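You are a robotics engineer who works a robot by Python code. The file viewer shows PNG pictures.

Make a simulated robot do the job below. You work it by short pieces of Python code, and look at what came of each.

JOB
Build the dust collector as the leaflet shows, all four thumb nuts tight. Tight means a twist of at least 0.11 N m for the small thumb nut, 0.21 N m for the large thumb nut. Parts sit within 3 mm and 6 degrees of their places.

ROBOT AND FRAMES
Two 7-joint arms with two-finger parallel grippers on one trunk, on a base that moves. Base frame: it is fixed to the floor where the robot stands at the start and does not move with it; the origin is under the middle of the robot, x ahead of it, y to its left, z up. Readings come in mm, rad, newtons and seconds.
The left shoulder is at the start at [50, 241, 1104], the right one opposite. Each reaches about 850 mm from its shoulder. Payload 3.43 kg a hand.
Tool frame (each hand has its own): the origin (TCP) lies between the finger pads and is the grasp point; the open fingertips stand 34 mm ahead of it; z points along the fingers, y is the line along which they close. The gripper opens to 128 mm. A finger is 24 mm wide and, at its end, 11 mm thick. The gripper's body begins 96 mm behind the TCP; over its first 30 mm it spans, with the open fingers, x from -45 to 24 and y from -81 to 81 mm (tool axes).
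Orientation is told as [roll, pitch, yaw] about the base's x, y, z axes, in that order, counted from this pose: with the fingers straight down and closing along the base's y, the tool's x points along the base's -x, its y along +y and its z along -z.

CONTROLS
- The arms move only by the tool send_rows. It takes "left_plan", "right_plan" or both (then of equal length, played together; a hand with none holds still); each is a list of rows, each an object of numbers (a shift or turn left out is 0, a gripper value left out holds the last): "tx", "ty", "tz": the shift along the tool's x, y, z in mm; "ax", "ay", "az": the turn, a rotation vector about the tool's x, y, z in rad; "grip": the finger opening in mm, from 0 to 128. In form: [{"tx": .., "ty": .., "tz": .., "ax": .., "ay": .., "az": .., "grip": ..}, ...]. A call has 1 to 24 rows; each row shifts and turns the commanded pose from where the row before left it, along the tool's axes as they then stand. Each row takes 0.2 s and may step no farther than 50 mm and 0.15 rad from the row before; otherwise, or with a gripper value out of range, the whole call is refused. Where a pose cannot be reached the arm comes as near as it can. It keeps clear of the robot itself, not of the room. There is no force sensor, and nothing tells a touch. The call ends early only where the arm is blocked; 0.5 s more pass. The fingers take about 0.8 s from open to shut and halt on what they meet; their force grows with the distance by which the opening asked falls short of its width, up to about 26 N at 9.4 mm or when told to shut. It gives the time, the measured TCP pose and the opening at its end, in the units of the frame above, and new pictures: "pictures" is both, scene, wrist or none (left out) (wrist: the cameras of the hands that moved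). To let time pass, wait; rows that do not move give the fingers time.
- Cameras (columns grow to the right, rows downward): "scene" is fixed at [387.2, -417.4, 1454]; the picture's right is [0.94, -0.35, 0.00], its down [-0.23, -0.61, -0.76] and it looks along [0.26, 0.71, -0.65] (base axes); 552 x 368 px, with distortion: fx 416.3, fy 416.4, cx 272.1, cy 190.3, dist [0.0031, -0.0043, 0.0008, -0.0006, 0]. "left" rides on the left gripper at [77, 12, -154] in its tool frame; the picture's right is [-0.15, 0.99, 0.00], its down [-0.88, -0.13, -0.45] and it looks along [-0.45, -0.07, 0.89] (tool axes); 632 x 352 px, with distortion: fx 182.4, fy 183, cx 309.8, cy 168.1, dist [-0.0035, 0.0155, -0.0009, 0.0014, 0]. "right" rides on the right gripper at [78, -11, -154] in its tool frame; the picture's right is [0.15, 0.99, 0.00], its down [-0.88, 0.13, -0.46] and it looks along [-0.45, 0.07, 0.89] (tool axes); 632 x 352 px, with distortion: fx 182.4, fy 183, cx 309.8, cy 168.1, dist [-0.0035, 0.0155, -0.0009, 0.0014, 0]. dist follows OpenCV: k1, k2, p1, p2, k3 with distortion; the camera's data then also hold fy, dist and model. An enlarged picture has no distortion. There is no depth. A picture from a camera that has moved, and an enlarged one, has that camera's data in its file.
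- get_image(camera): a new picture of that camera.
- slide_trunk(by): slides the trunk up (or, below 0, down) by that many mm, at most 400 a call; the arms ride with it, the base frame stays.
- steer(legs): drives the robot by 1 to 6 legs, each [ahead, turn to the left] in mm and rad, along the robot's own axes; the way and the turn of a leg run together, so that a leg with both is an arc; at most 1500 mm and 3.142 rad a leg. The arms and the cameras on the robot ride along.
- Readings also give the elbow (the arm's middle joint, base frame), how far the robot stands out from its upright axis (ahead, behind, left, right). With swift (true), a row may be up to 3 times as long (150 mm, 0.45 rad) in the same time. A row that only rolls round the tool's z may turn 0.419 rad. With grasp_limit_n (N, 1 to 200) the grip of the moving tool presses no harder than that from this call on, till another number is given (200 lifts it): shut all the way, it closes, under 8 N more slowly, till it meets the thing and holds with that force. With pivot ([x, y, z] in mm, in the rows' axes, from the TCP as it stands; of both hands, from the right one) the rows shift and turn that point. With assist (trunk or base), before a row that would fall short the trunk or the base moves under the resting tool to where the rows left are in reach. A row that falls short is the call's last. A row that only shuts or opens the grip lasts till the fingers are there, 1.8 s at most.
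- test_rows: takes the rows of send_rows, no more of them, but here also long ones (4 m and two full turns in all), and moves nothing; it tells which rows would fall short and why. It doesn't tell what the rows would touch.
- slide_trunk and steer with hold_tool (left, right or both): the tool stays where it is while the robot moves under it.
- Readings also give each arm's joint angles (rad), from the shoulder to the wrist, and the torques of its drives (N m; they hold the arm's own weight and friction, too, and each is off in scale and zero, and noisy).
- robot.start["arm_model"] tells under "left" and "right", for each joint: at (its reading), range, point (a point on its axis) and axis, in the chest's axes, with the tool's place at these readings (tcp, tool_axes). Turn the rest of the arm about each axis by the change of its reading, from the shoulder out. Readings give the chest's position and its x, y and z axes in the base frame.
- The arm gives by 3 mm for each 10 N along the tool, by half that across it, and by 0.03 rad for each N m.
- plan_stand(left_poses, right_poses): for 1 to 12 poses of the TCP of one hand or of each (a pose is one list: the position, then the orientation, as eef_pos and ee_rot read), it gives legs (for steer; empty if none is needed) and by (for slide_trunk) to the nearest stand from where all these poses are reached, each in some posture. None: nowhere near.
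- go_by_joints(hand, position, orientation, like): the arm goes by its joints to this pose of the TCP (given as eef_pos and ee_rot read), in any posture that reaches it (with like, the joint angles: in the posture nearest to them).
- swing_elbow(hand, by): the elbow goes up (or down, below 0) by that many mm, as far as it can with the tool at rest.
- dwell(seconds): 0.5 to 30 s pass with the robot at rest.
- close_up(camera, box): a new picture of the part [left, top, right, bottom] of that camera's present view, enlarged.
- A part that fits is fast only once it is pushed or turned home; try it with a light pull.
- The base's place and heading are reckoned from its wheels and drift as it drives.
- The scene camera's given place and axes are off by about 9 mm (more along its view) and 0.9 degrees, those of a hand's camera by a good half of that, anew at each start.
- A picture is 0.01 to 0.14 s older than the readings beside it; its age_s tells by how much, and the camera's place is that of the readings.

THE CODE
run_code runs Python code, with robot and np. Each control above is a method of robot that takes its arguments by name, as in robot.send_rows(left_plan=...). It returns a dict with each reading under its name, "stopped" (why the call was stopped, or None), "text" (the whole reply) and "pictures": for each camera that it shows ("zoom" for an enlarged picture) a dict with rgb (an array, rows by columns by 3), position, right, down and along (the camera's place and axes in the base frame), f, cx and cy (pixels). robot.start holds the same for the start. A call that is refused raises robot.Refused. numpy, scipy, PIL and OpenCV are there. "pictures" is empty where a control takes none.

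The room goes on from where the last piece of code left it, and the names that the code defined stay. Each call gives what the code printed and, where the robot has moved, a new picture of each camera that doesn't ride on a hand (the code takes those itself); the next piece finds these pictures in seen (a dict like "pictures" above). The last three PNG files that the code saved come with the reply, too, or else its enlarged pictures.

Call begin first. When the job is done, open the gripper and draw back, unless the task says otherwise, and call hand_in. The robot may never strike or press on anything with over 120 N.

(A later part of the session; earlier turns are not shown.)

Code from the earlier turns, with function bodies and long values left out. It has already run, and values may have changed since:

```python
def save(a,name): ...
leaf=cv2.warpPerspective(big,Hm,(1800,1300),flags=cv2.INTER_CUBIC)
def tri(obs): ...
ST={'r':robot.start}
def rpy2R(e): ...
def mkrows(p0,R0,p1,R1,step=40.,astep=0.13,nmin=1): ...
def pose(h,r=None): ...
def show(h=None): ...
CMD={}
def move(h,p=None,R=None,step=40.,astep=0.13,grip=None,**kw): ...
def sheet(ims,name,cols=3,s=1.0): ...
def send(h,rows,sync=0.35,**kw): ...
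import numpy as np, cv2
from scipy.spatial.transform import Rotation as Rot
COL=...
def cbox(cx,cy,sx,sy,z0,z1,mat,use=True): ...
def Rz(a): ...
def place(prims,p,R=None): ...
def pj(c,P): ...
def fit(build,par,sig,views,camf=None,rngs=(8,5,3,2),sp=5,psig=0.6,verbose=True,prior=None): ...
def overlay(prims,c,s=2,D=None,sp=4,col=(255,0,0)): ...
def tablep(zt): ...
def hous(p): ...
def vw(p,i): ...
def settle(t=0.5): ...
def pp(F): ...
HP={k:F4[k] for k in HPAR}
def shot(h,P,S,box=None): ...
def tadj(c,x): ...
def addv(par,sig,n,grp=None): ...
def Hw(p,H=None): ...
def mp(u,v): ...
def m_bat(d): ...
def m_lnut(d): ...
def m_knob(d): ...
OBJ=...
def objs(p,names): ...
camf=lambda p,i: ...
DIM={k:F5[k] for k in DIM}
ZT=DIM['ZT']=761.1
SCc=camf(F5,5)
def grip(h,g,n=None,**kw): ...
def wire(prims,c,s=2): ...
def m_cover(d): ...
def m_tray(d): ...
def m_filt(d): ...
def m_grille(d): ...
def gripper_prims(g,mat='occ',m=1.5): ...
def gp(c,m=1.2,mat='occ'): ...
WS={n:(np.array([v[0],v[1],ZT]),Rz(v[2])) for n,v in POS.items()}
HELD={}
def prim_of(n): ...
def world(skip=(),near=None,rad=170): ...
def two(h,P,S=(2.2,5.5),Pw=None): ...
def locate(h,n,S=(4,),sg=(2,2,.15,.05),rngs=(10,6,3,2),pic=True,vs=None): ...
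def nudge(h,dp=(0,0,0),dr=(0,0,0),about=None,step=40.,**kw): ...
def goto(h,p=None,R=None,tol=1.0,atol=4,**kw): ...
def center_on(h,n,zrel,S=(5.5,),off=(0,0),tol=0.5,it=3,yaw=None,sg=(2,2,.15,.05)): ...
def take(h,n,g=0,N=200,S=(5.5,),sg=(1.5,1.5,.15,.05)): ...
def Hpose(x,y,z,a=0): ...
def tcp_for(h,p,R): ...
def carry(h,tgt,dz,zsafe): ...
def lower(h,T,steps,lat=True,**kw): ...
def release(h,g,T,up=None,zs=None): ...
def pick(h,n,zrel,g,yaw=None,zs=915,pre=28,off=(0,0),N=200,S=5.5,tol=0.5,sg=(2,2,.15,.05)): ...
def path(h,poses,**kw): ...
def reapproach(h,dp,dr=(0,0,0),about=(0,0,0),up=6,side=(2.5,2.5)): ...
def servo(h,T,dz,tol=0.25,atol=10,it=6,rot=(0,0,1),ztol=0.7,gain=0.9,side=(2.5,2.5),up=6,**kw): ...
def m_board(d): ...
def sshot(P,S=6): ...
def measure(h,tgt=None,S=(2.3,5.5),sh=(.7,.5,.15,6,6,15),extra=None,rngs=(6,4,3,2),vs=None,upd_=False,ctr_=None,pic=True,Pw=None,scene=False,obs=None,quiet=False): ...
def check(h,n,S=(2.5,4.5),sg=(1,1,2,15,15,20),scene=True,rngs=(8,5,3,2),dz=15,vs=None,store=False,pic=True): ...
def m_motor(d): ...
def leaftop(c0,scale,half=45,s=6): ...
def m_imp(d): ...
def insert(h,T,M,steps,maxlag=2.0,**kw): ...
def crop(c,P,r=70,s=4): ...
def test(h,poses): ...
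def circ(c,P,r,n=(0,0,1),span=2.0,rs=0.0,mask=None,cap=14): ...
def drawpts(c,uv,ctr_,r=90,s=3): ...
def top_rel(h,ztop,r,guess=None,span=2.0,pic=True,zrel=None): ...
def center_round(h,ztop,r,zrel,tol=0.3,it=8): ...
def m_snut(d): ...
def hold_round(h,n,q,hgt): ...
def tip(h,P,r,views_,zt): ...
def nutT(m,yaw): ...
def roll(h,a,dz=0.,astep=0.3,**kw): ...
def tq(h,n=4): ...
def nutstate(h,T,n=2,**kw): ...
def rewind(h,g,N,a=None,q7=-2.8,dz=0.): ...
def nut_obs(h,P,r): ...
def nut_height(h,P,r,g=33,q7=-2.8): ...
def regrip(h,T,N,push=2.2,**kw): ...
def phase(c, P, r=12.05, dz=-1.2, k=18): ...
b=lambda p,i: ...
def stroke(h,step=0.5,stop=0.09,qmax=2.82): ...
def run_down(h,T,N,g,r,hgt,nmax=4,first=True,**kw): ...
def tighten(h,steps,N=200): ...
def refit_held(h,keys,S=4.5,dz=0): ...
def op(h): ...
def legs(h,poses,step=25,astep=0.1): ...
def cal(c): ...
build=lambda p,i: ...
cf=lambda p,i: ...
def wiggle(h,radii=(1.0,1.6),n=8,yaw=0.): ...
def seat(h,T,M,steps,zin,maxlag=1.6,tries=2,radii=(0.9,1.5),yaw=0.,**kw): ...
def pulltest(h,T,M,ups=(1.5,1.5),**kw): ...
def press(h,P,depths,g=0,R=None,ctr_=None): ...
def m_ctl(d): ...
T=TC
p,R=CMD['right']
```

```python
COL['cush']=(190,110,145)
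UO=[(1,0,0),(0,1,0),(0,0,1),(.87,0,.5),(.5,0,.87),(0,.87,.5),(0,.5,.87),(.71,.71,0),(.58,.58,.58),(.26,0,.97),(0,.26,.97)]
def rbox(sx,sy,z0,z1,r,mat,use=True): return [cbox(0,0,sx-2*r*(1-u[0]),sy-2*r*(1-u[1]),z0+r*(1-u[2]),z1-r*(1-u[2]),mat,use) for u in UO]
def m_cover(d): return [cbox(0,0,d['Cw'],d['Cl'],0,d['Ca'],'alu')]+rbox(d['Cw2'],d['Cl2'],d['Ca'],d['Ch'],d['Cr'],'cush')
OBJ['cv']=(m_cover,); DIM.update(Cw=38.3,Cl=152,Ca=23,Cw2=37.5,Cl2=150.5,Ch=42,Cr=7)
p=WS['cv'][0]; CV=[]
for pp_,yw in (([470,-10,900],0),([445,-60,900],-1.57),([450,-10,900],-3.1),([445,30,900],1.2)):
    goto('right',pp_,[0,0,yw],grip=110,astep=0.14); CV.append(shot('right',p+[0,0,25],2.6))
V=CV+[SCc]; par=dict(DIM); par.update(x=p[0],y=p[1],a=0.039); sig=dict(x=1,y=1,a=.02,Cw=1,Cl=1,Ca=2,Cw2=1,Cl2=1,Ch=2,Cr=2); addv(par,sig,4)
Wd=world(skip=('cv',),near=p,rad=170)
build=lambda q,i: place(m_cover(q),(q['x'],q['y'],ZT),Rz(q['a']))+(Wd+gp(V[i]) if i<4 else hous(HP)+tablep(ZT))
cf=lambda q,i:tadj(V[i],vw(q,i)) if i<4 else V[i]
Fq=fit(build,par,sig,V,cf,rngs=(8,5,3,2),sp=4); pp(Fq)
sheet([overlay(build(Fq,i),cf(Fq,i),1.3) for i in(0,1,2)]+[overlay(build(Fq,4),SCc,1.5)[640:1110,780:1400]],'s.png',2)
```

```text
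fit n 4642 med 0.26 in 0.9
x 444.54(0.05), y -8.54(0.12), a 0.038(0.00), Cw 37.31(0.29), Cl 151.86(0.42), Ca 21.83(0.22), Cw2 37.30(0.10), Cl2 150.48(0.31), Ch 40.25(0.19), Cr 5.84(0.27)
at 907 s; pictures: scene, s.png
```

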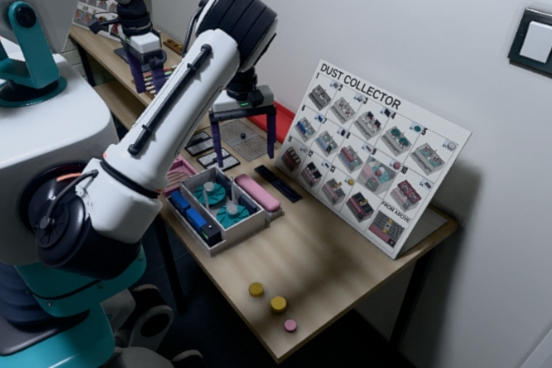

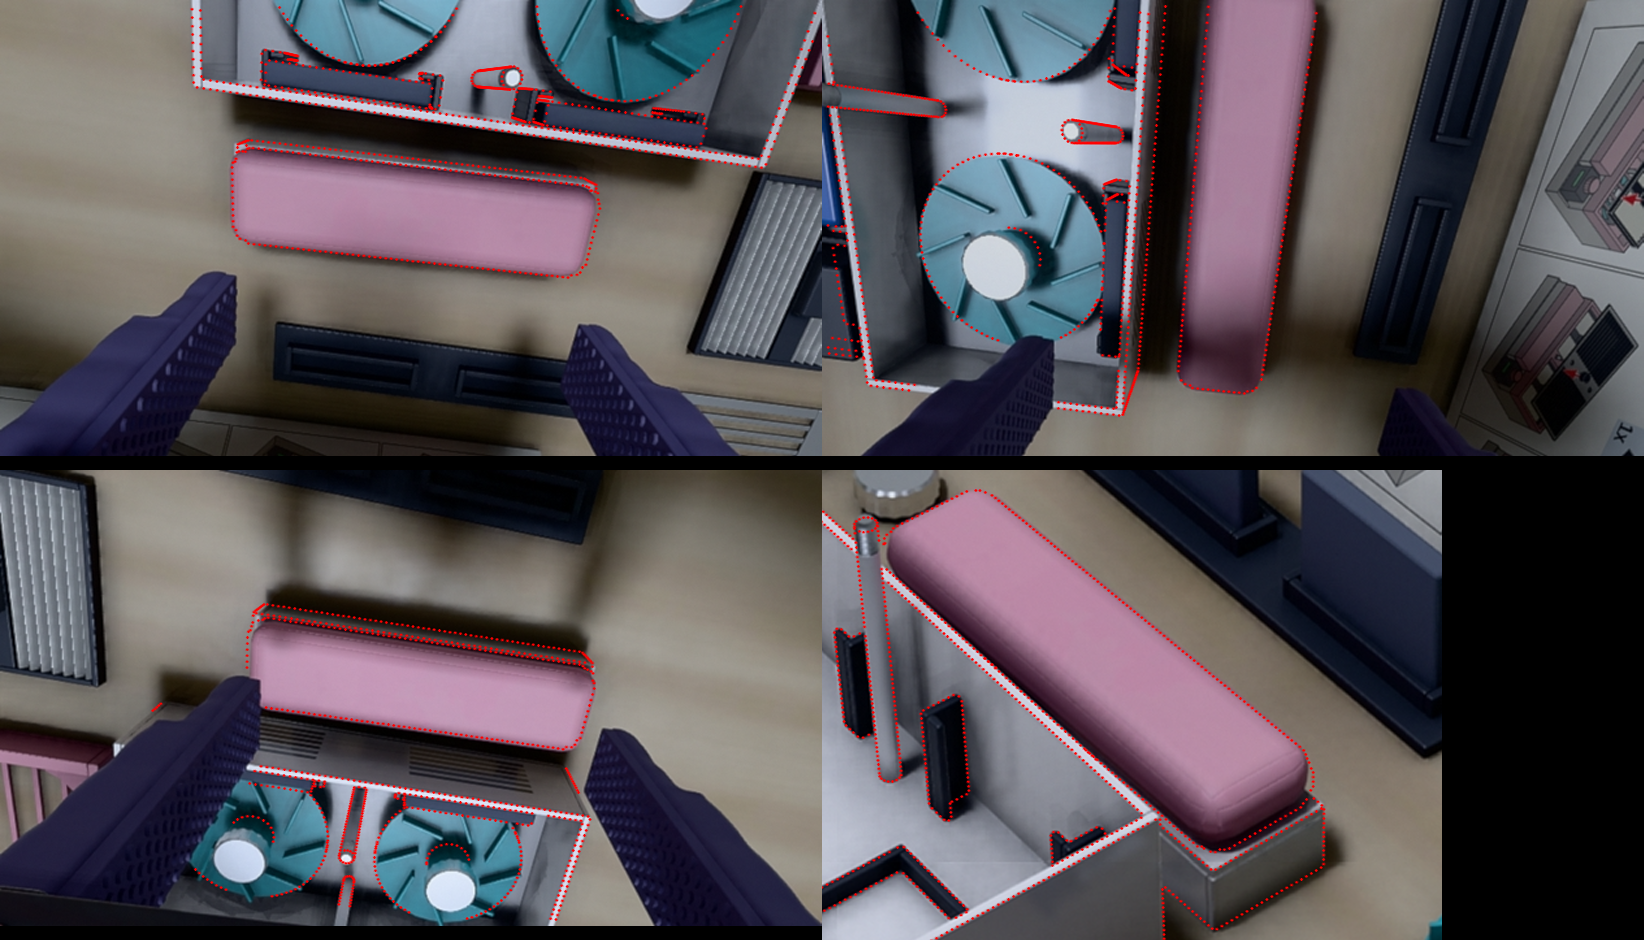

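```python
DIM.update({k:Fq[k] for k in('Cw','Cl','Ca','Cw2','Cl2','Ch','Cr')}); WS['cv']=(np.array([Fq['x'],Fq['y'],ZT]),Rz(Fq['a']))
TV=Hpose(-71.0,23.2,785)
print(test('right',[(TV[0]+[0,0,120],[0,0,-1.555]),(TV[0]+[0,0,60],[0,0,-1.555])]))
p,R=WS['cv']; yw=Fq['a']-np.pi/2
move('right',[p[0],p[1],900],[0,0,yw],grip=48,astep=0.14); goto('right',p+[0,0,60.3+22])
def loc_cv():
    vs=[shot('right',p+[0,30,30],2.6)]; return locate('right','cv',vs=vs,sg=(1.5,1.5,.15,.02))
p1,R1,c=loc_cv(); nudge('right',p1+[0,0,60.3]-c['tp'],step=8); settle(); p1,R1,c=loc_cv()
d=p1+[0,0,60.3]-c['tp']
if abs(d[0])>0.8: nudge('right',d*[1,0,0]); settle()
grip('right',0,200); settle(); print(op('right'))
p1,R1,c=loc_cv(); HELD['right']=['cv',c['tR'].T@(p1-c['tp']),c['tR'].T@R1]; print(HELD['right'][1])
nudge('right',[0,0,6],step=3); settle(); print(op('right'))
```

```text
right hand would fall short: row 1, 2 (row 1: the arm would meet the robot's body; short by 150.0 mm and 2.566 rad; another posture of the arm reaches the last pose; with assist the robot looks for a place from which the rows are in reach)
NOTE ["right hand out of reach, approached as far as the arm can: row 2 (row 2: the arm would meet the robot's body; short by 1.0 mm and 0.052 rad)"]
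resync [   0.47   35.95   -0.1     1.63    0.91 2512.63]
cv at [444.48  -9.92 761.14] yaw 0.034 rel [ -1.03  -2.21 -83.46] med 0.28 n 100
NOTE ['right hand out of reach, approached as far as the arm can: row 1 (row 1: joint 3, 7 at its end (1 is at the shoulder); short by 10.0 mm and 0.017 rad)']
resync [ 2.    3.12 25.06  5.55  1.12  9.  ]
cv at [444.43  -9.88 761.14] yaw 0.034 rel [ -1.09  -2.18 -83.52] med 0.29 n 100
0.1
cv at [443.85  -8.66 761.14] yaw 0.039 rel [  0.07  -1.95 -83.09] med 0.14 n 90
[ 1.28 -1.95 83.08]
0.1
at 915 s; pictures: scene, loc.png
```

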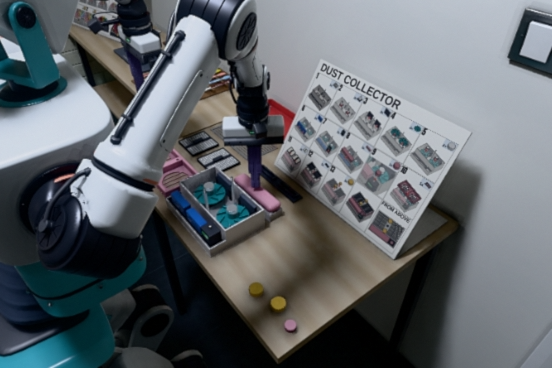

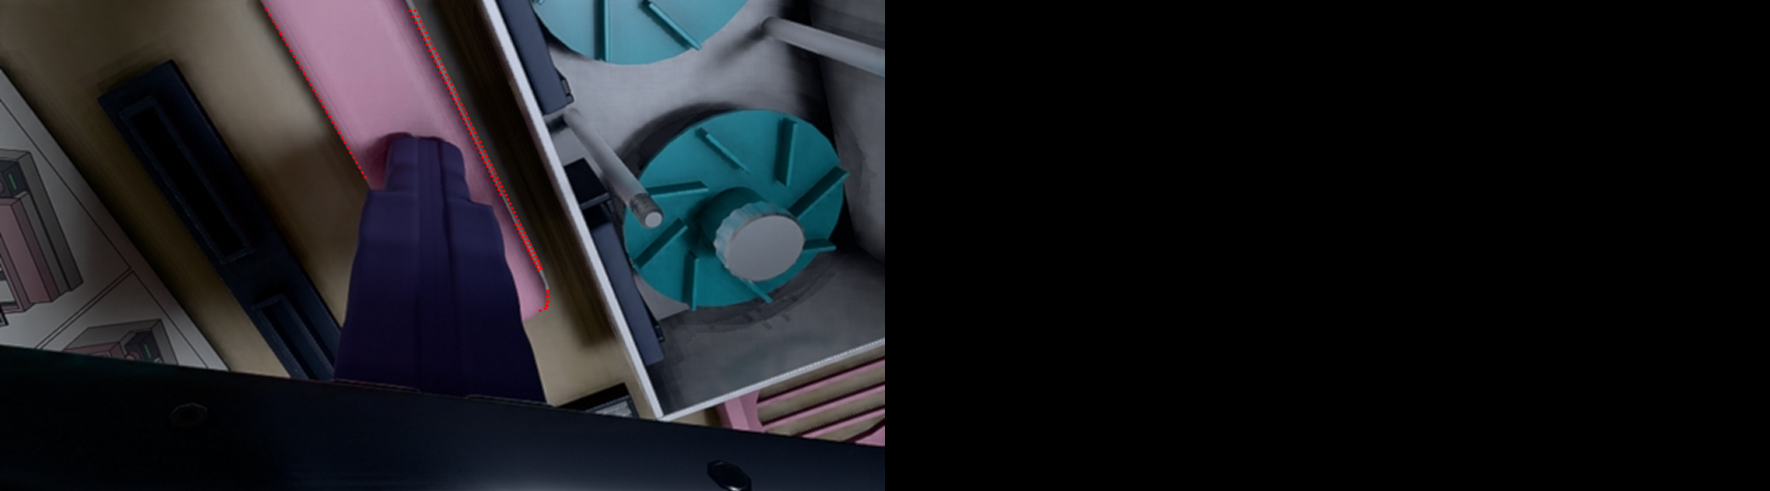

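```python
HELD.pop('right'); show('right')
class Short(Exception): pass
def move(h,p=None,R=None,step=40.,astep=0.13,grip=None,**kw):
    p0,R0=CMD[h]
    p1=p0 if p is None else np.array(p,float); R1=R0 if R is None else (rpy2R(R) if np.ndim(R)==1 else R)
    w=Rot.from_matrix(R1@R0.T).as_rotvec()[2]; q7=ST['r'][h+'_joint angles'][6]+(w if h=='left' else -w)
    if abs(w)>0.5 and abs(q7)>3.05:
        print('turning the long way round'); Rm=Rz((w-2*np.pi*np.sign(w))/2)@R0; pm=(p0+p1)/2
        rows=mkrows(p0,R0,pm,Rm,step,astep)+mkrows(pm,Rm,p1,R1,step,astep)
    else: rows=mkrows(p0,R0,p1,R1,step,astep)
    if grip is not None: rows[0]['grip']=float(grip)
    r=send(h,rows,**kw)
    if r.get('bad'): raise Short()
    return r
nudge('right',[0,0,50]); roll('right',-3.3,astep=0.4); settle(); CMD['right']=pose('right'); show('right')
move('right',[p[0],p[1],900],[0,0,yw],grip=48); show('right')
print(test('right',[(TV[0]+[0,-220,120],[0,0,-1.555]),(TV[0]+[0,0,120],[0,0,-1.555]),(TV[0]+[0,0,60],[0,0,-1.555])]))
```

```text
right [443.44  -6.51 849.7 ] rpy [0.011, 0.003, 0.987] open 0.1 q [ 2.29 -0.19 -2.57  1.58 -0.43  0.8   2.99] elb [ 290. -176. 1285.]
right [444.4   -6.06 900.  ] rpy [-0.01, -0.001, -1.993] open 0.1 q [ 1.97  0.18 -1.96  1.58 -1.15  1.28  0.1 ] elb [ 339. -276. 1214.]
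right [443.65 -10.43 899.7 ] rpy [-0.001, -0.002, -1.533] open 48.4 q [ 1.94  0.2  -1.93  1.58 -1.2   1.31 -0.34] elb [ 342. -280. 1208.]
every row is in reach
at 920 s; pictures: scene
```

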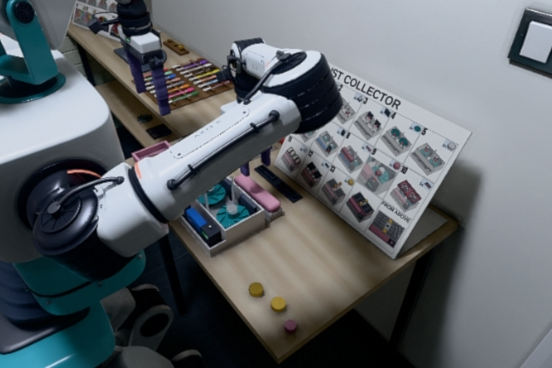

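```python
goto('right',p+[0,0,60.3+22],[0,0,yw])
p1,R1,c=loc_cv(); nudge('right',p1+[0,0,60.3]-c['tp'],step=8); settle(); p1,R1,c=loc_cv()
d=p1+[0,0,60.3]-c['tp']
if abs(d[0])>0.8: nudge('right',d*[1,0,0]); settle()
grip('right',0,200); settle(); print(op('right'))
p1,R1,c=loc_cv(); HELD['right']=['cv',c['tR'].T@(p1-c['tp']),c['tR'].T@R1]; print(HELD['right'][1])
nudge('right',[0,0,6],step=3); settle(); print(op('right'))
```

```text
cv at [444.18  -9.78 761.11] yaw 0.037 rel [  0.06  -0.13 -81.47] med 0.28 n 162
cv at [444.2   -9.65 761.12] yaw 0.037 rel [  0.03  -0.32 -60.99] med 0.29 n 150
36.7
cv at [444.74  -9.67 761.11] yaw 0.038 rel [  0.61  -0.33 -60.99] med 0.22 n 133
[-0.43  0.56 60.99]
36.7
at 926 s; pictures: scene, loc.png
```

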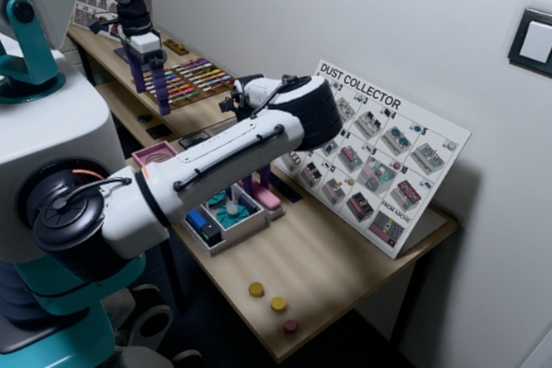

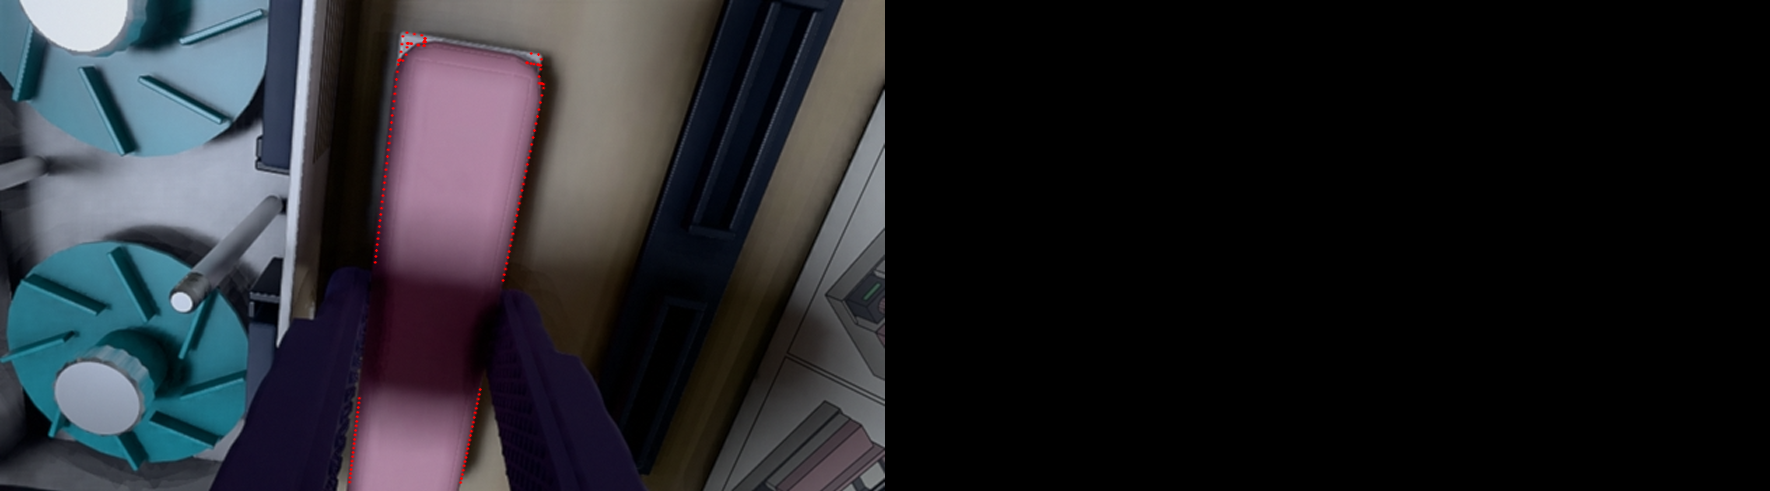

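```python
HELD['right'][1][1]=0.3
T=TV; tp,tR=tcp_for('right',*T); p0,R0=CMD['right']; zo=61.0
ok=legs('right',[([p0[0]+3,p0[1],p0[2]],None),([p0[0]+6,-195,p0[2]],None),([400,-190,790+zo],tR),([tp[0]-3,-185,790+zo],tR),([tp[0]-3,-180,833+zo],tR),([tp[0]-3,tp[1],833+zo],tR)],step=20)
if ok:
    goto('right',tp+[-2.5,0,26],tR)
    kw=dict(S=(2.0,3.3),sh=(.8,.2,.15,3,8,5),ctr_=T[0]+[0,40,45],Pw=T[0]+[20,20,30])
    M=measure('right',T,scene=True,**kw)
```

```text
med 0.42 d [0.5, 0.3, -0.1, -0.2, 0.8, -2.1] inhand [-0.58  0.12 61.01] dh [1.0, -1.0, -2.0] OFF [-1.25 -0.91 25.29] mm [-1. -2.  7.] mrad
at 936 s; pictures: scene, loc.png
```

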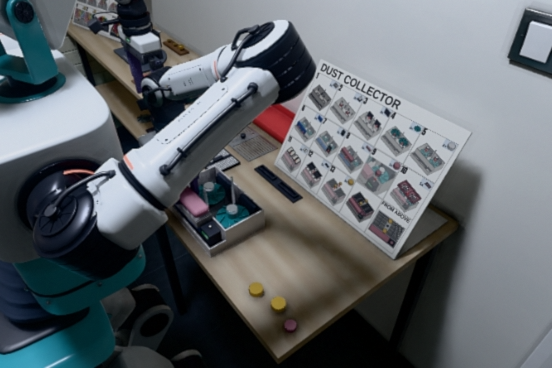

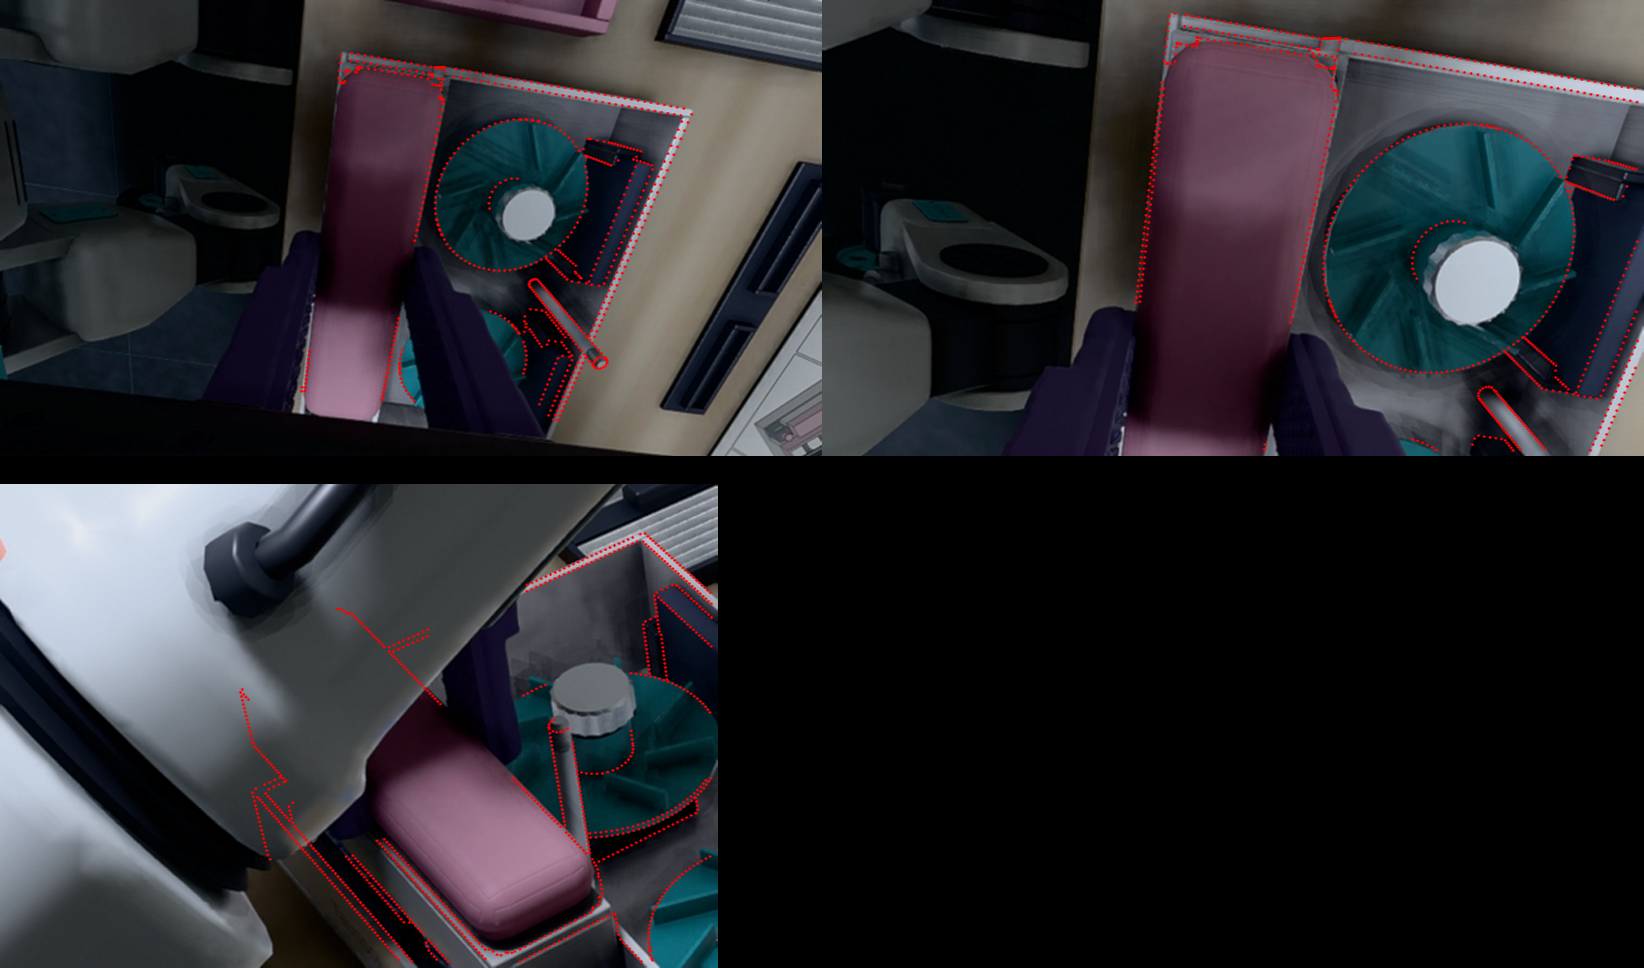

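```python
T=TV=Hpose(-71.0,23.0,785)
M=measure('right',T,vs=M['raw'],upd_=True,pic=False,**kw); kw['sh']=(.3,.15,.1,3,4,3)
nudge('right',[0,0.6,-(M['e'][2]-12)],-M['er']*[0,0,1],step=4); settle(); M=measure('right',T,**kw)
nudge('right',[-M['e'][0]+0.9,-M['e'][1]*0.7,-(M['e'][2]-8.8)],-M['er']*[0,0,1],step=2); settle(); M=measure('right',T,scene=True,**kw)
print('tips',M['tp'][2]-34,'cmd-true',CMD['right'][0]-M['tp'])
```

```text
med 0.42 d [0.5, 0.3, -0.1, -0.2, 0.8, -2.1] inhand [-0.58  0.12 61.01] dh [1.0, -1.0, -2.0] OFF [-1.25 -0.71 25.29] mm [-1. -2.  7.] mrad
med 0.39 d [0.7, -1.0, 0.3, -0.6, 0.0, -1.1] inhand [-0.17  0.1  61.  ] dh [-0.0, -2.0, -2.0] OFF [-1.53  0.23 13.16] mm [-6. -2. -1.] mrad
med 0.41 d [1.0, -0.2, -0.3, -0.8, 0.4, -1.9] inhand [-0.11  0.03 61.01] dh [-2.0, 1.0, -6.0] OFF [-0.02  0.52  8.03] mm [-1. -3.  7.] mrad
tips 820.0428665526376 cmd-true [-0.2   0.42  0.3 ]
at 939 s; pictures: scene, loc.png
```

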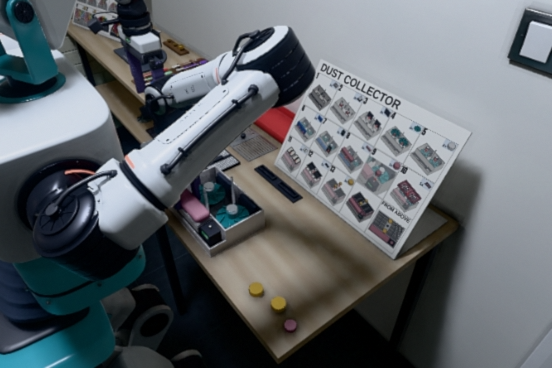

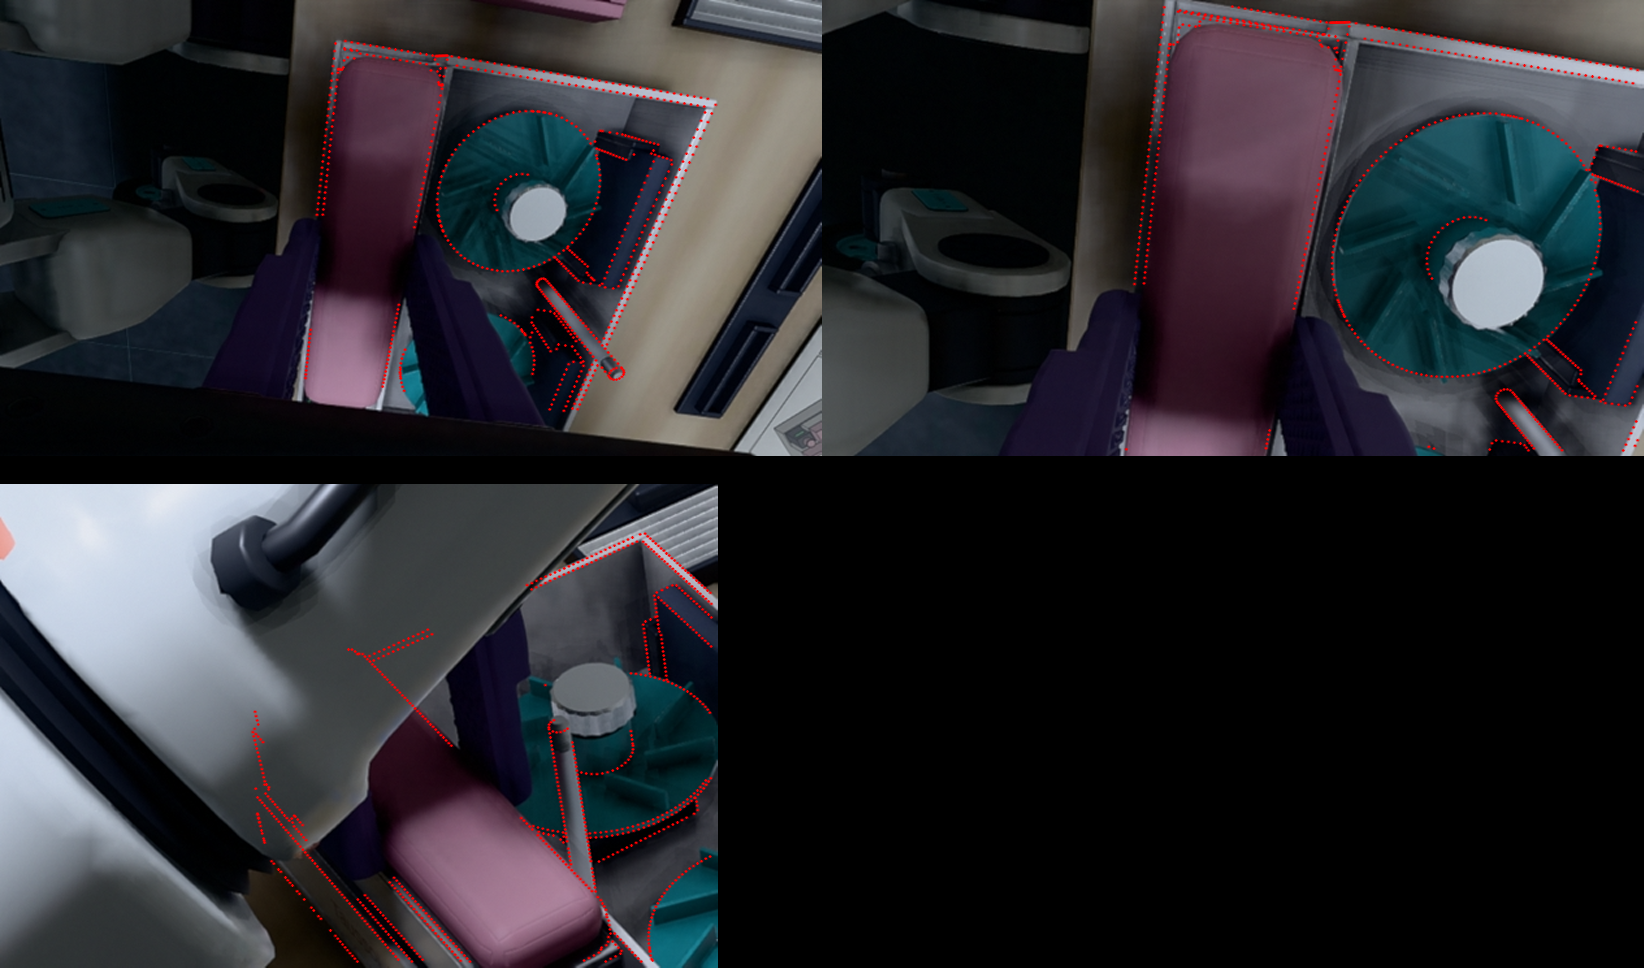

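```python
nudge('right',[0.4,-1.0,0.3]); settle(); M=measure('right',T,pic=False,**kw)
grip('right',41); settle(); release('right',50,T,30); settle()
nudge('right',[0,0,40]); move('right',[285,-30,930],[0,0,0],grip=128); settle()
P=T[0]+[0,0,25]; vs=two('right',P,(2.4,))+[sshot(P+[0,-40,0])]
vs=check('right','cv',sg=(1,1,4,15,15,8),vs=vs,rngs=(10,6,3,2))
```

```text
med 0.46 d [1.3, -0.8, -0.4, -0.5, 0.2, -1.7] inhand [ 0.38  0.05 61.  ] dh [-1.0, -5.0, -4.0] OFF [0.13 0.33 8.76] mm [-8. -1.  6.] mrad
cv off [0.19 1.12 0.5  4.28 2.85 1.26] sd [ 0.4   0.27  0.45  4.62 12.18  2.32] med 0.34
at 948 s; pictures: scene, loc.png
```

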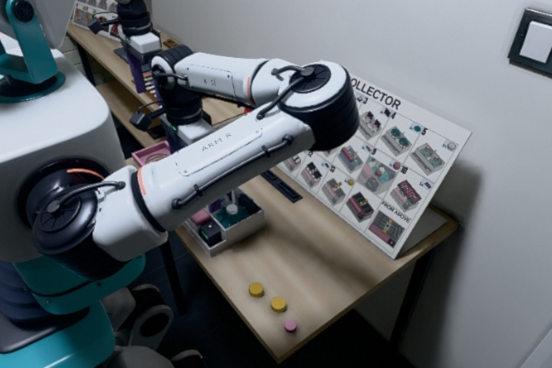

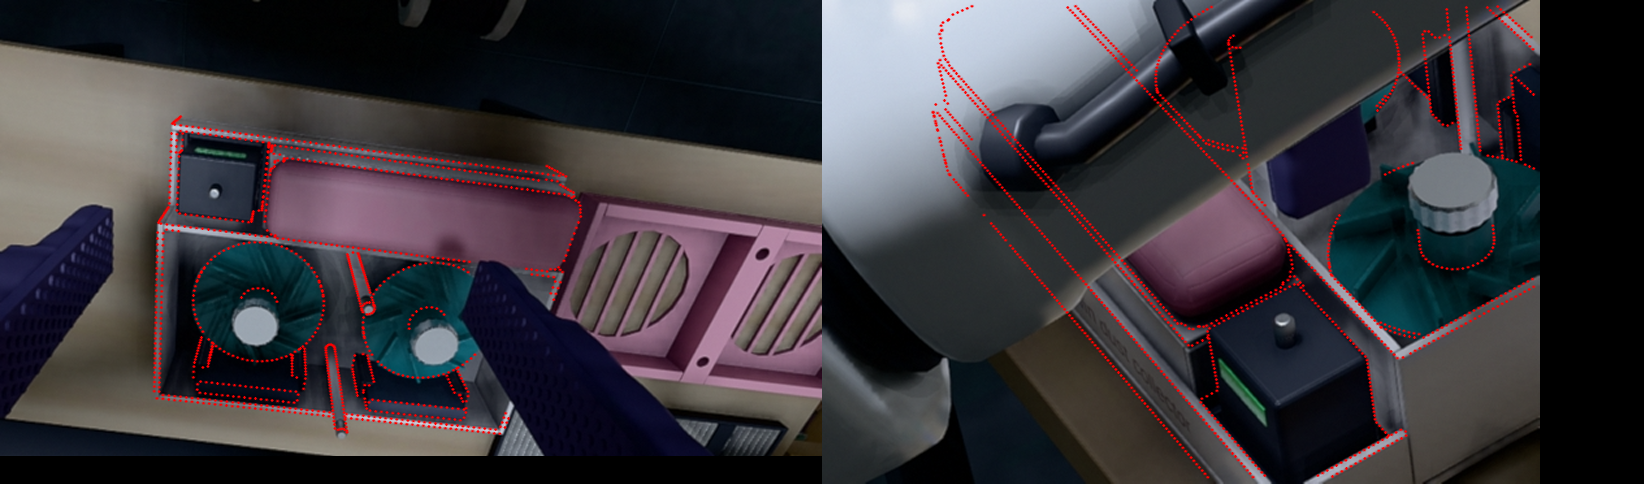

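```python
WS['cv']=(T[0]+[0,1.1,0.5],T[1])
grip('right',0)
for y,dp in((24,(2,2,2,2,2)),(80,(2,2,2)),(-32,(2,2,2))):
    P=Hw([-72,y,826.5]); move('right',P+[0,0,34+14],[0,0,0.016]); print('y',y); press('right',P,dp,ctr_=P+[20,0,-20])
```

```text
y 24
tip cmd 827.28 true 829.25 lag 1.97 xy [-0.51  0.31] [8.07, 1.38, 2.69, -1.16]
tip cmd 825.28 true 829.26 lag 3.98 xy [-0.43  0.32] [7.12, 0.98, 1.75, -1.0]
tip cmd 823.28 true 829.25 lag 5.98 xy [-0.44  0.34] [6.18, 0.56, 0.59, -1.03]
tip cmd 821.28 true 829.24 lag 7.96 xy [-0.51  0.38] [4.71, 0.03, -0.74, -0.73]
tip cmd 819.28 true 829.23 lag 9.95 xy [-0.52  0.38] [3.78, -0.41, -1.99, -0.87]
y 80
tip cmd 827.23 true 829.35 lag 2.11 xy [0.8  0.06] [8.73, 1.39, 4.12, -1.04]
tip cmd 825.23 true 829.32 lag 4.09 xy [0.81 0.07] [7.86, 1.14, 3.11, -0.91]
tip cmd 823.23 true 829.32 lag 6.09 xy [0.81 0.08] [6.81, 0.58, 1.57, -0.86]
y -32
tip cmd 827.64 true 829.00 lag 1.35 xy [ 0.42 -0.32] [9.22, 1.04, 3.55, -1.06]
tip cmd 825.64 true 829.00 lag 3.36 xy [ 0.32 -0.22] [8.29, 1.05, 2.83, -1.17]
tip cmd 823.64 true 829.00 lag 5.36 xy [ 0.33 -0.22] [7.58, 0.91, 1.87, -1.06]
at 974 s; pictures: scene, 2016_zoom.png, 2019_zoom.png, 2022_zoom.png
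```

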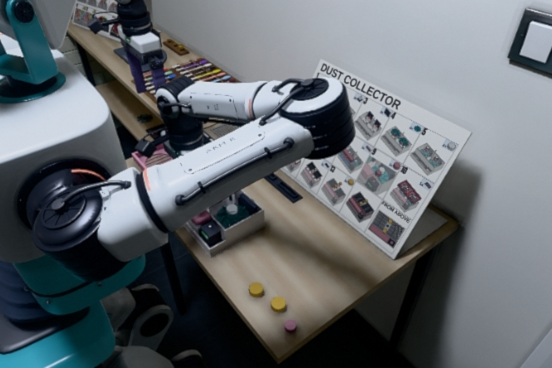

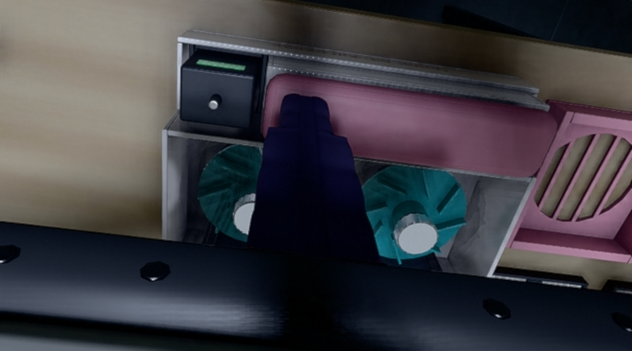

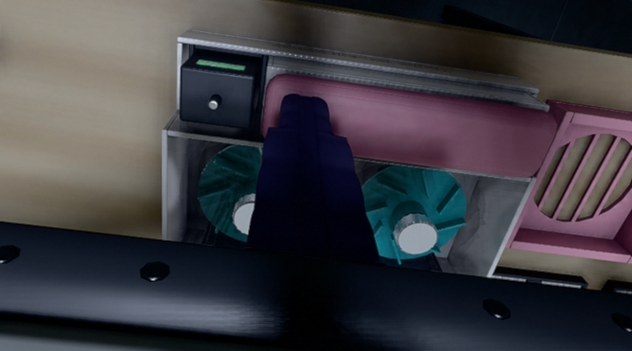

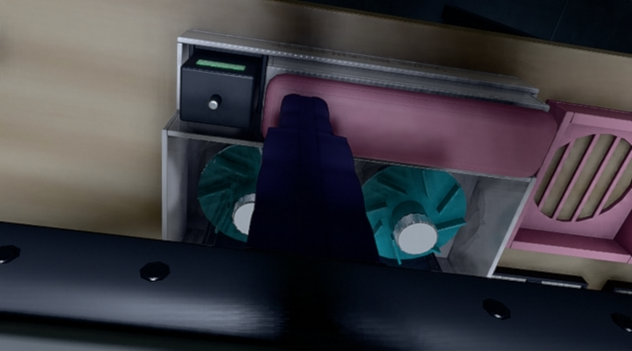

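```python
p,R=CMD['right']; move('right',[p[0],p[1],880])
P=Hw([0,-108,819.5]); move('right',P+[0,0,34+28]); print('rim'); press('right',P,(2,2,1.5),ctr_=P+[0,50,-20])
p,R=CMD['right']; move('right',[p[0],p[1],920]); move('right',[430,-300,900],[0,0,0],grip=128); settle()
s1=sshot(Hw([-75,-20,800])); s2=sshot(Hw([-75,60,800]))
sheet([cv2.resize(s1['rgb'],None,fx=1.6,fy=1.6,interpolation=cv2.INTER_CUBIC),overlay(world(near=Hw([0,0,0])),s1,1.6),cv2.resize(s2['rgb'],None,fx=1.6,fy=1.6,interpolation=cv2.INTER_CUBIC),overlay(world(near=Hw([0,0,0])),s2,1.6)],'s.png',2)
```

```text
rim
tip cmd 819.18 true 819.25 lag 0.07 xy [0.   0.06] [10.58, 0.47, 4.77, -1.01]
tip cmd 817.18 true 819.24 lag 2.06 xy [-0.03  0.07] [9.45, 0.76, 3.78, -0.91]
tip cmd 815.68 true 819.17 lag 3.49 xy [-0.09  0.1 ] [8.94, 0.68, 3.08, -1.0]
at 986 s; pictures: scene, s.png
```

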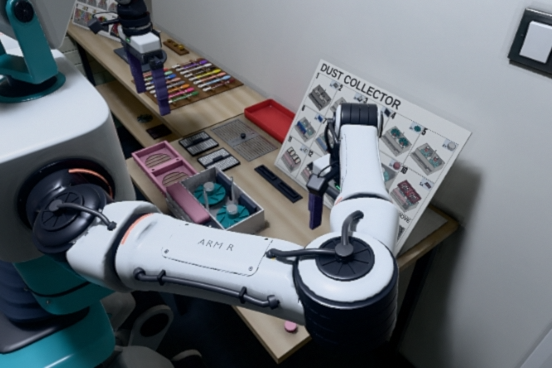

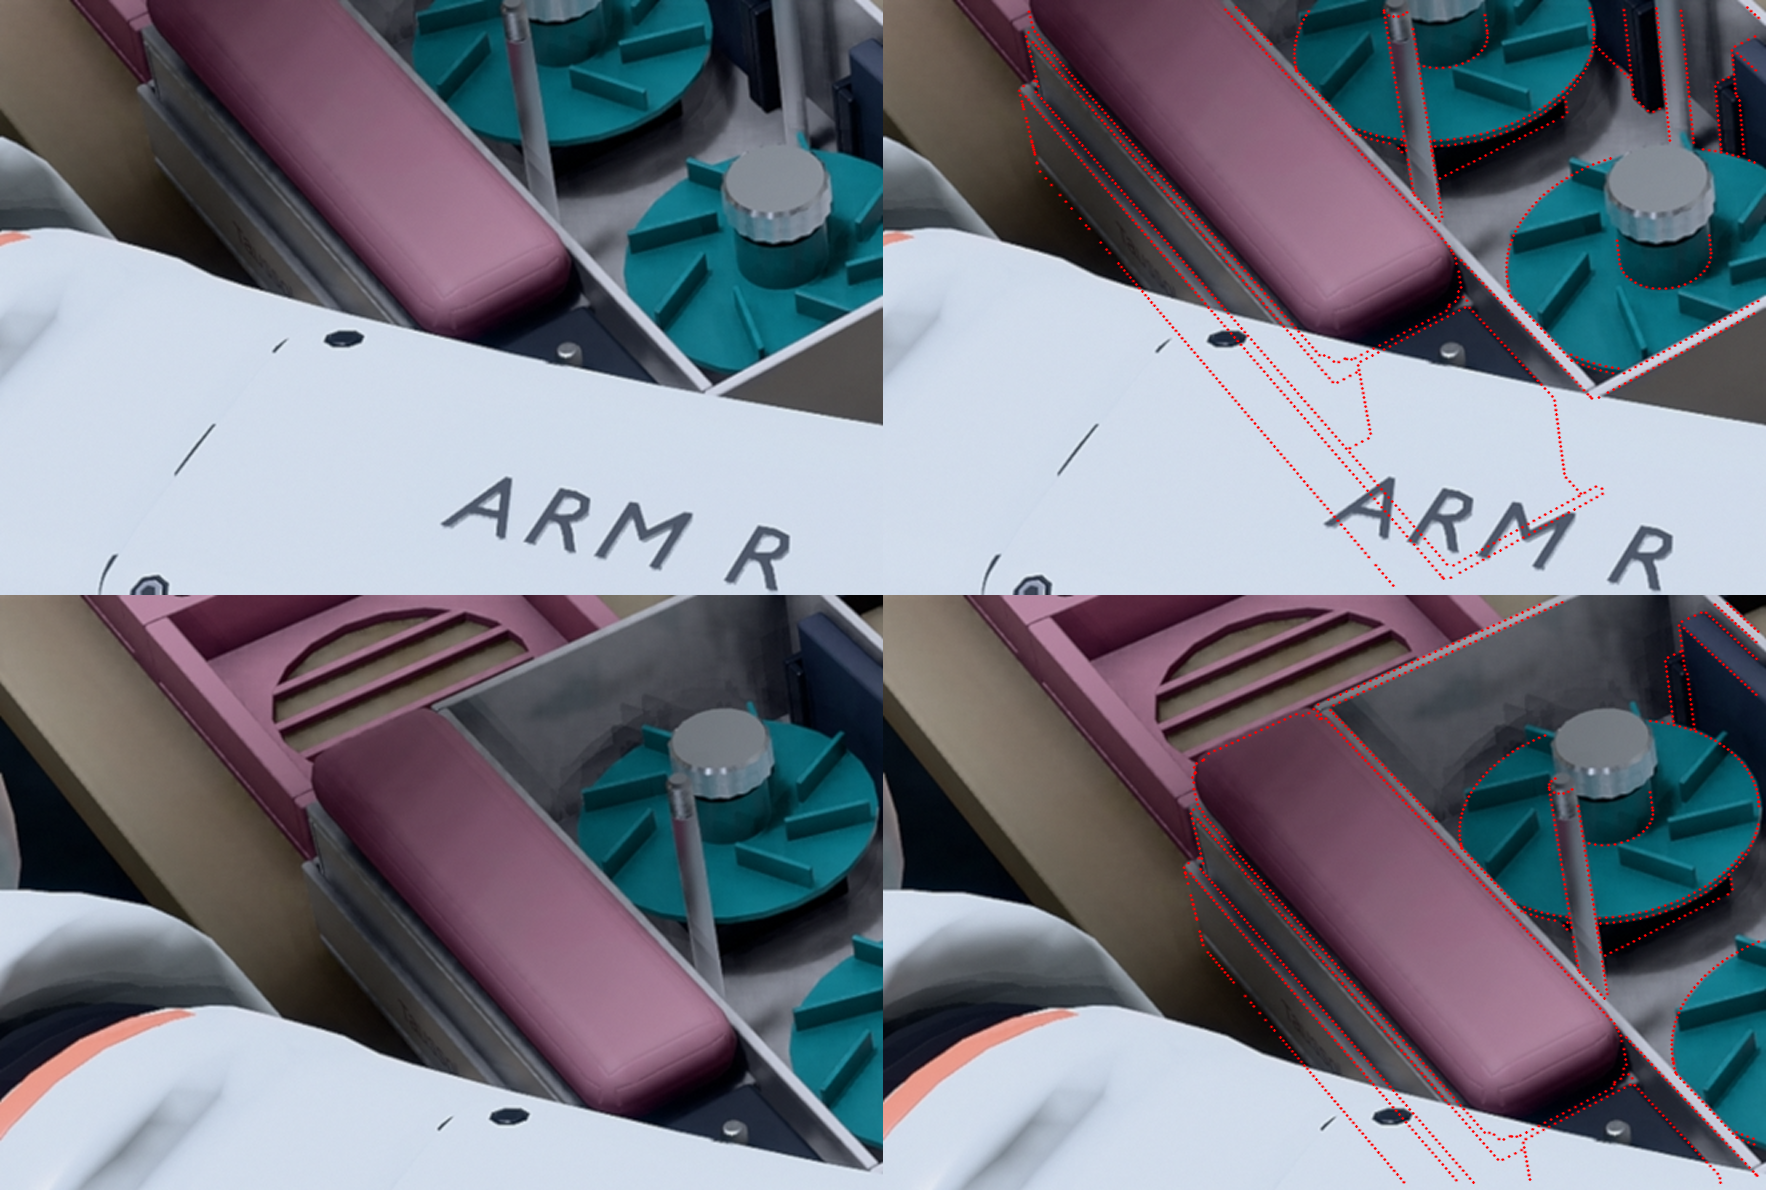

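```python
im=cv2.resize(leaf[690:885,1100:1360],None,fx=6,fy=6,interpolation=cv2.INTER_CUBIC).copy()
for x in range(0,im.shape[1],100): cv2.line(im,(x,0),(x,10),(255,0,0),1); cv2.putText(im,str(x),(x+2,22),0,0.45,(255,0,0),1)
for y in range(0,im.shape[0],100): cv2.line(im,(0,y),(10,y),(255,0,0),1); cv2.putText(im,str(y),(12,y+5),0,0.45,(255,0,0),1)
save(im,'s.png')
```

```text
at 986 s; pictures: s.png
```

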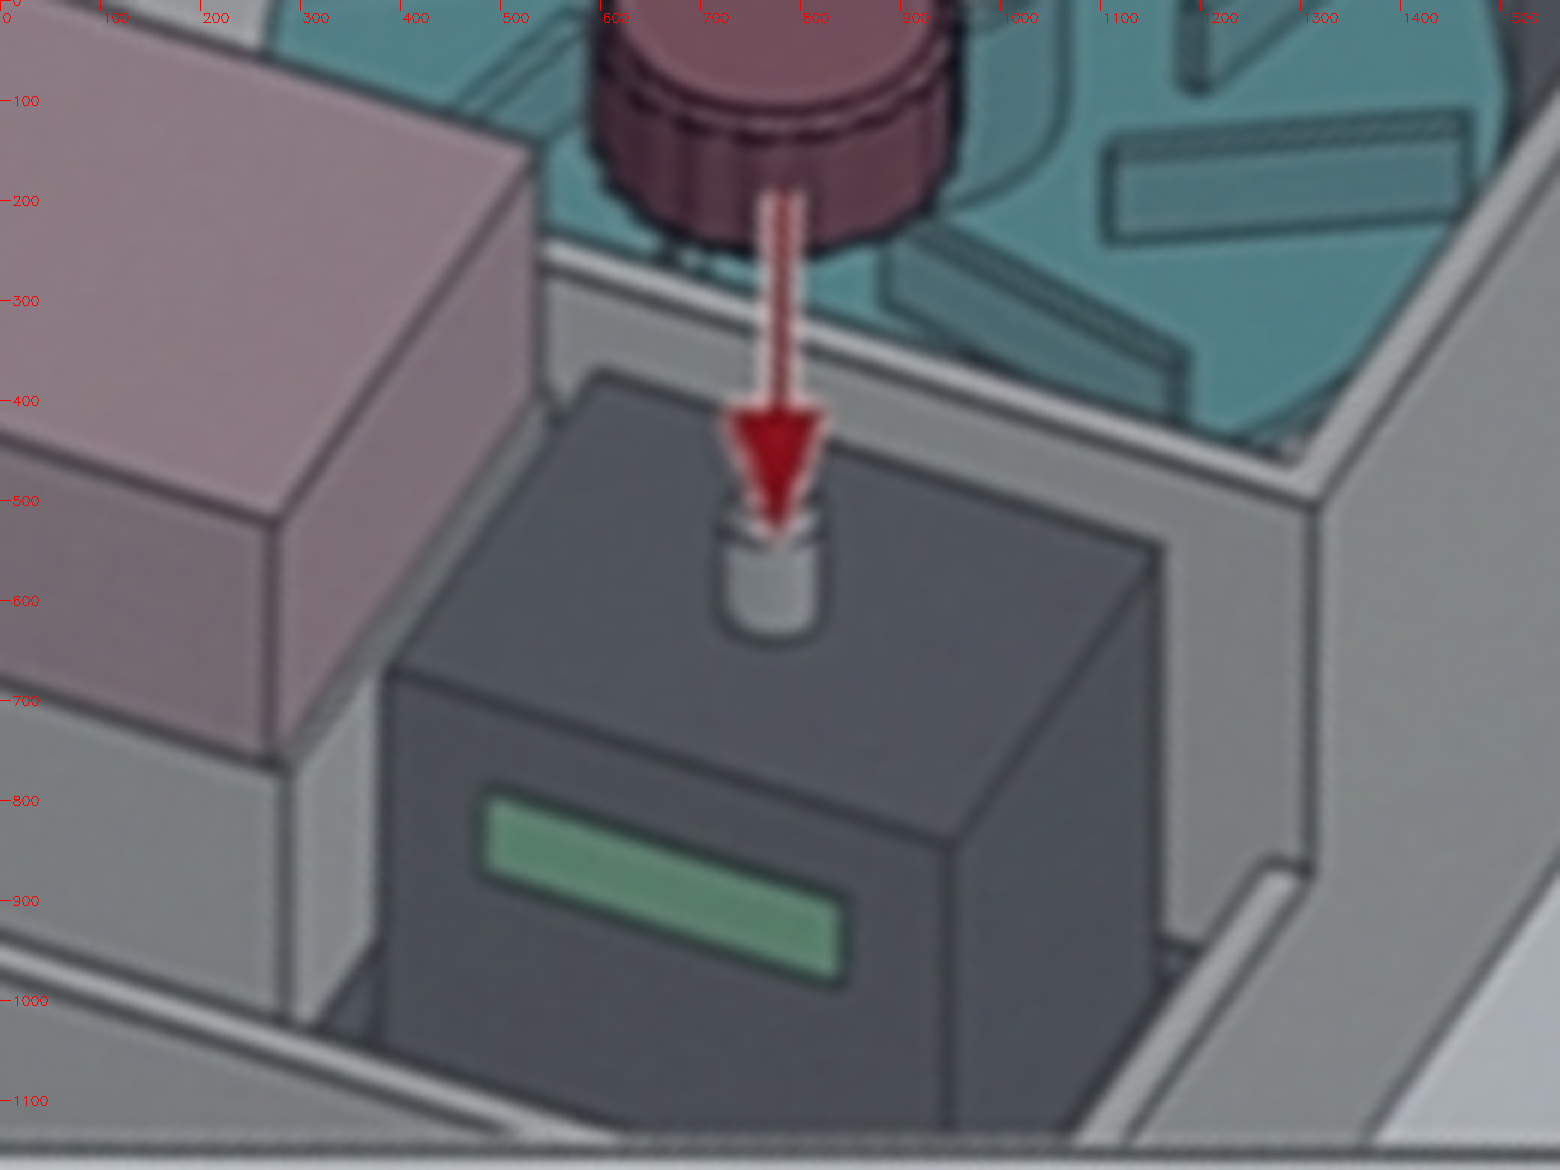

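```python
DIM.update(Ch=41)
move('right',[310,-280,880],[0,0,0],grip=128); settle()
RV={n:[] for n in('kn','N1','N2')}
for pp_,yw in (([315,-275,860],0),([300,-290,860],-1.57),([300,-275,860],-3.05)):
    goto('right',pp_,[0,0,yw],astep=0.14); 
    for n in RV: RV[n].append(shot('right',WS[n][0]+[0,0,12],6))
pics=[]; TOP={}
for n,r0,h0 in(('kn',10.3,12.5),('N1',13.3,14),('N2',13.3,14)):
    obs=[];rs=[]
    for c in RV[n]+[SCc]:
        C,r_,sc,uv=circ(c,WS[n][0]+[0,0,h0],r0,span=1.4,rs=0.6); obs.append((c,pj(c,C)[0])); rs.append((round(r_,2),round(sc,1))); pics.append(drawpts(c,uv[::3],pj(c,C)[0],90,2))
    Q,e=tri(obs); print(n,Q,Q[2]-ZT,e,rs); TOP[n]=Q
sheet(pics,'s.png',4)
```

```text
kn [ 294.67 -328.    773.92] 12.820275417513244 [0.49, 0.44, 0.48, 0.07] [(np.float64(10.69), np.float64(1.0)), (np.float64(10.99), np.float64(0.8)), (np.float64(10.72), np.float64(1.2)), (np.float64(10.81), np.float64(1.2))]
N1 [ 290.27 -224.48  775.73] 14.630509931366532 [0.41, 0.47, 0.71, 0.09] [(np.float64(13.5), np.float64(1.9)), (np.float64(13.5), np.float64(2.4)), (np.float64(13.5), np.float64(2.2)), (np.float64(13.48), np.float64(1.3))]
N2 [ 305.02 -277.9   775.51] 14.406599349852058 [0.32, 0.47, 0.65, 0.07] [(np.float64(13.51), np.float64(1.9)), (np.float64(13.44), np.float64(1.5)), (np.float64(13.48), np.float64(2.3)), (np.float64(13.47), np.float64(1.5))]
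at 996 s; pictures: scene, s.png
```

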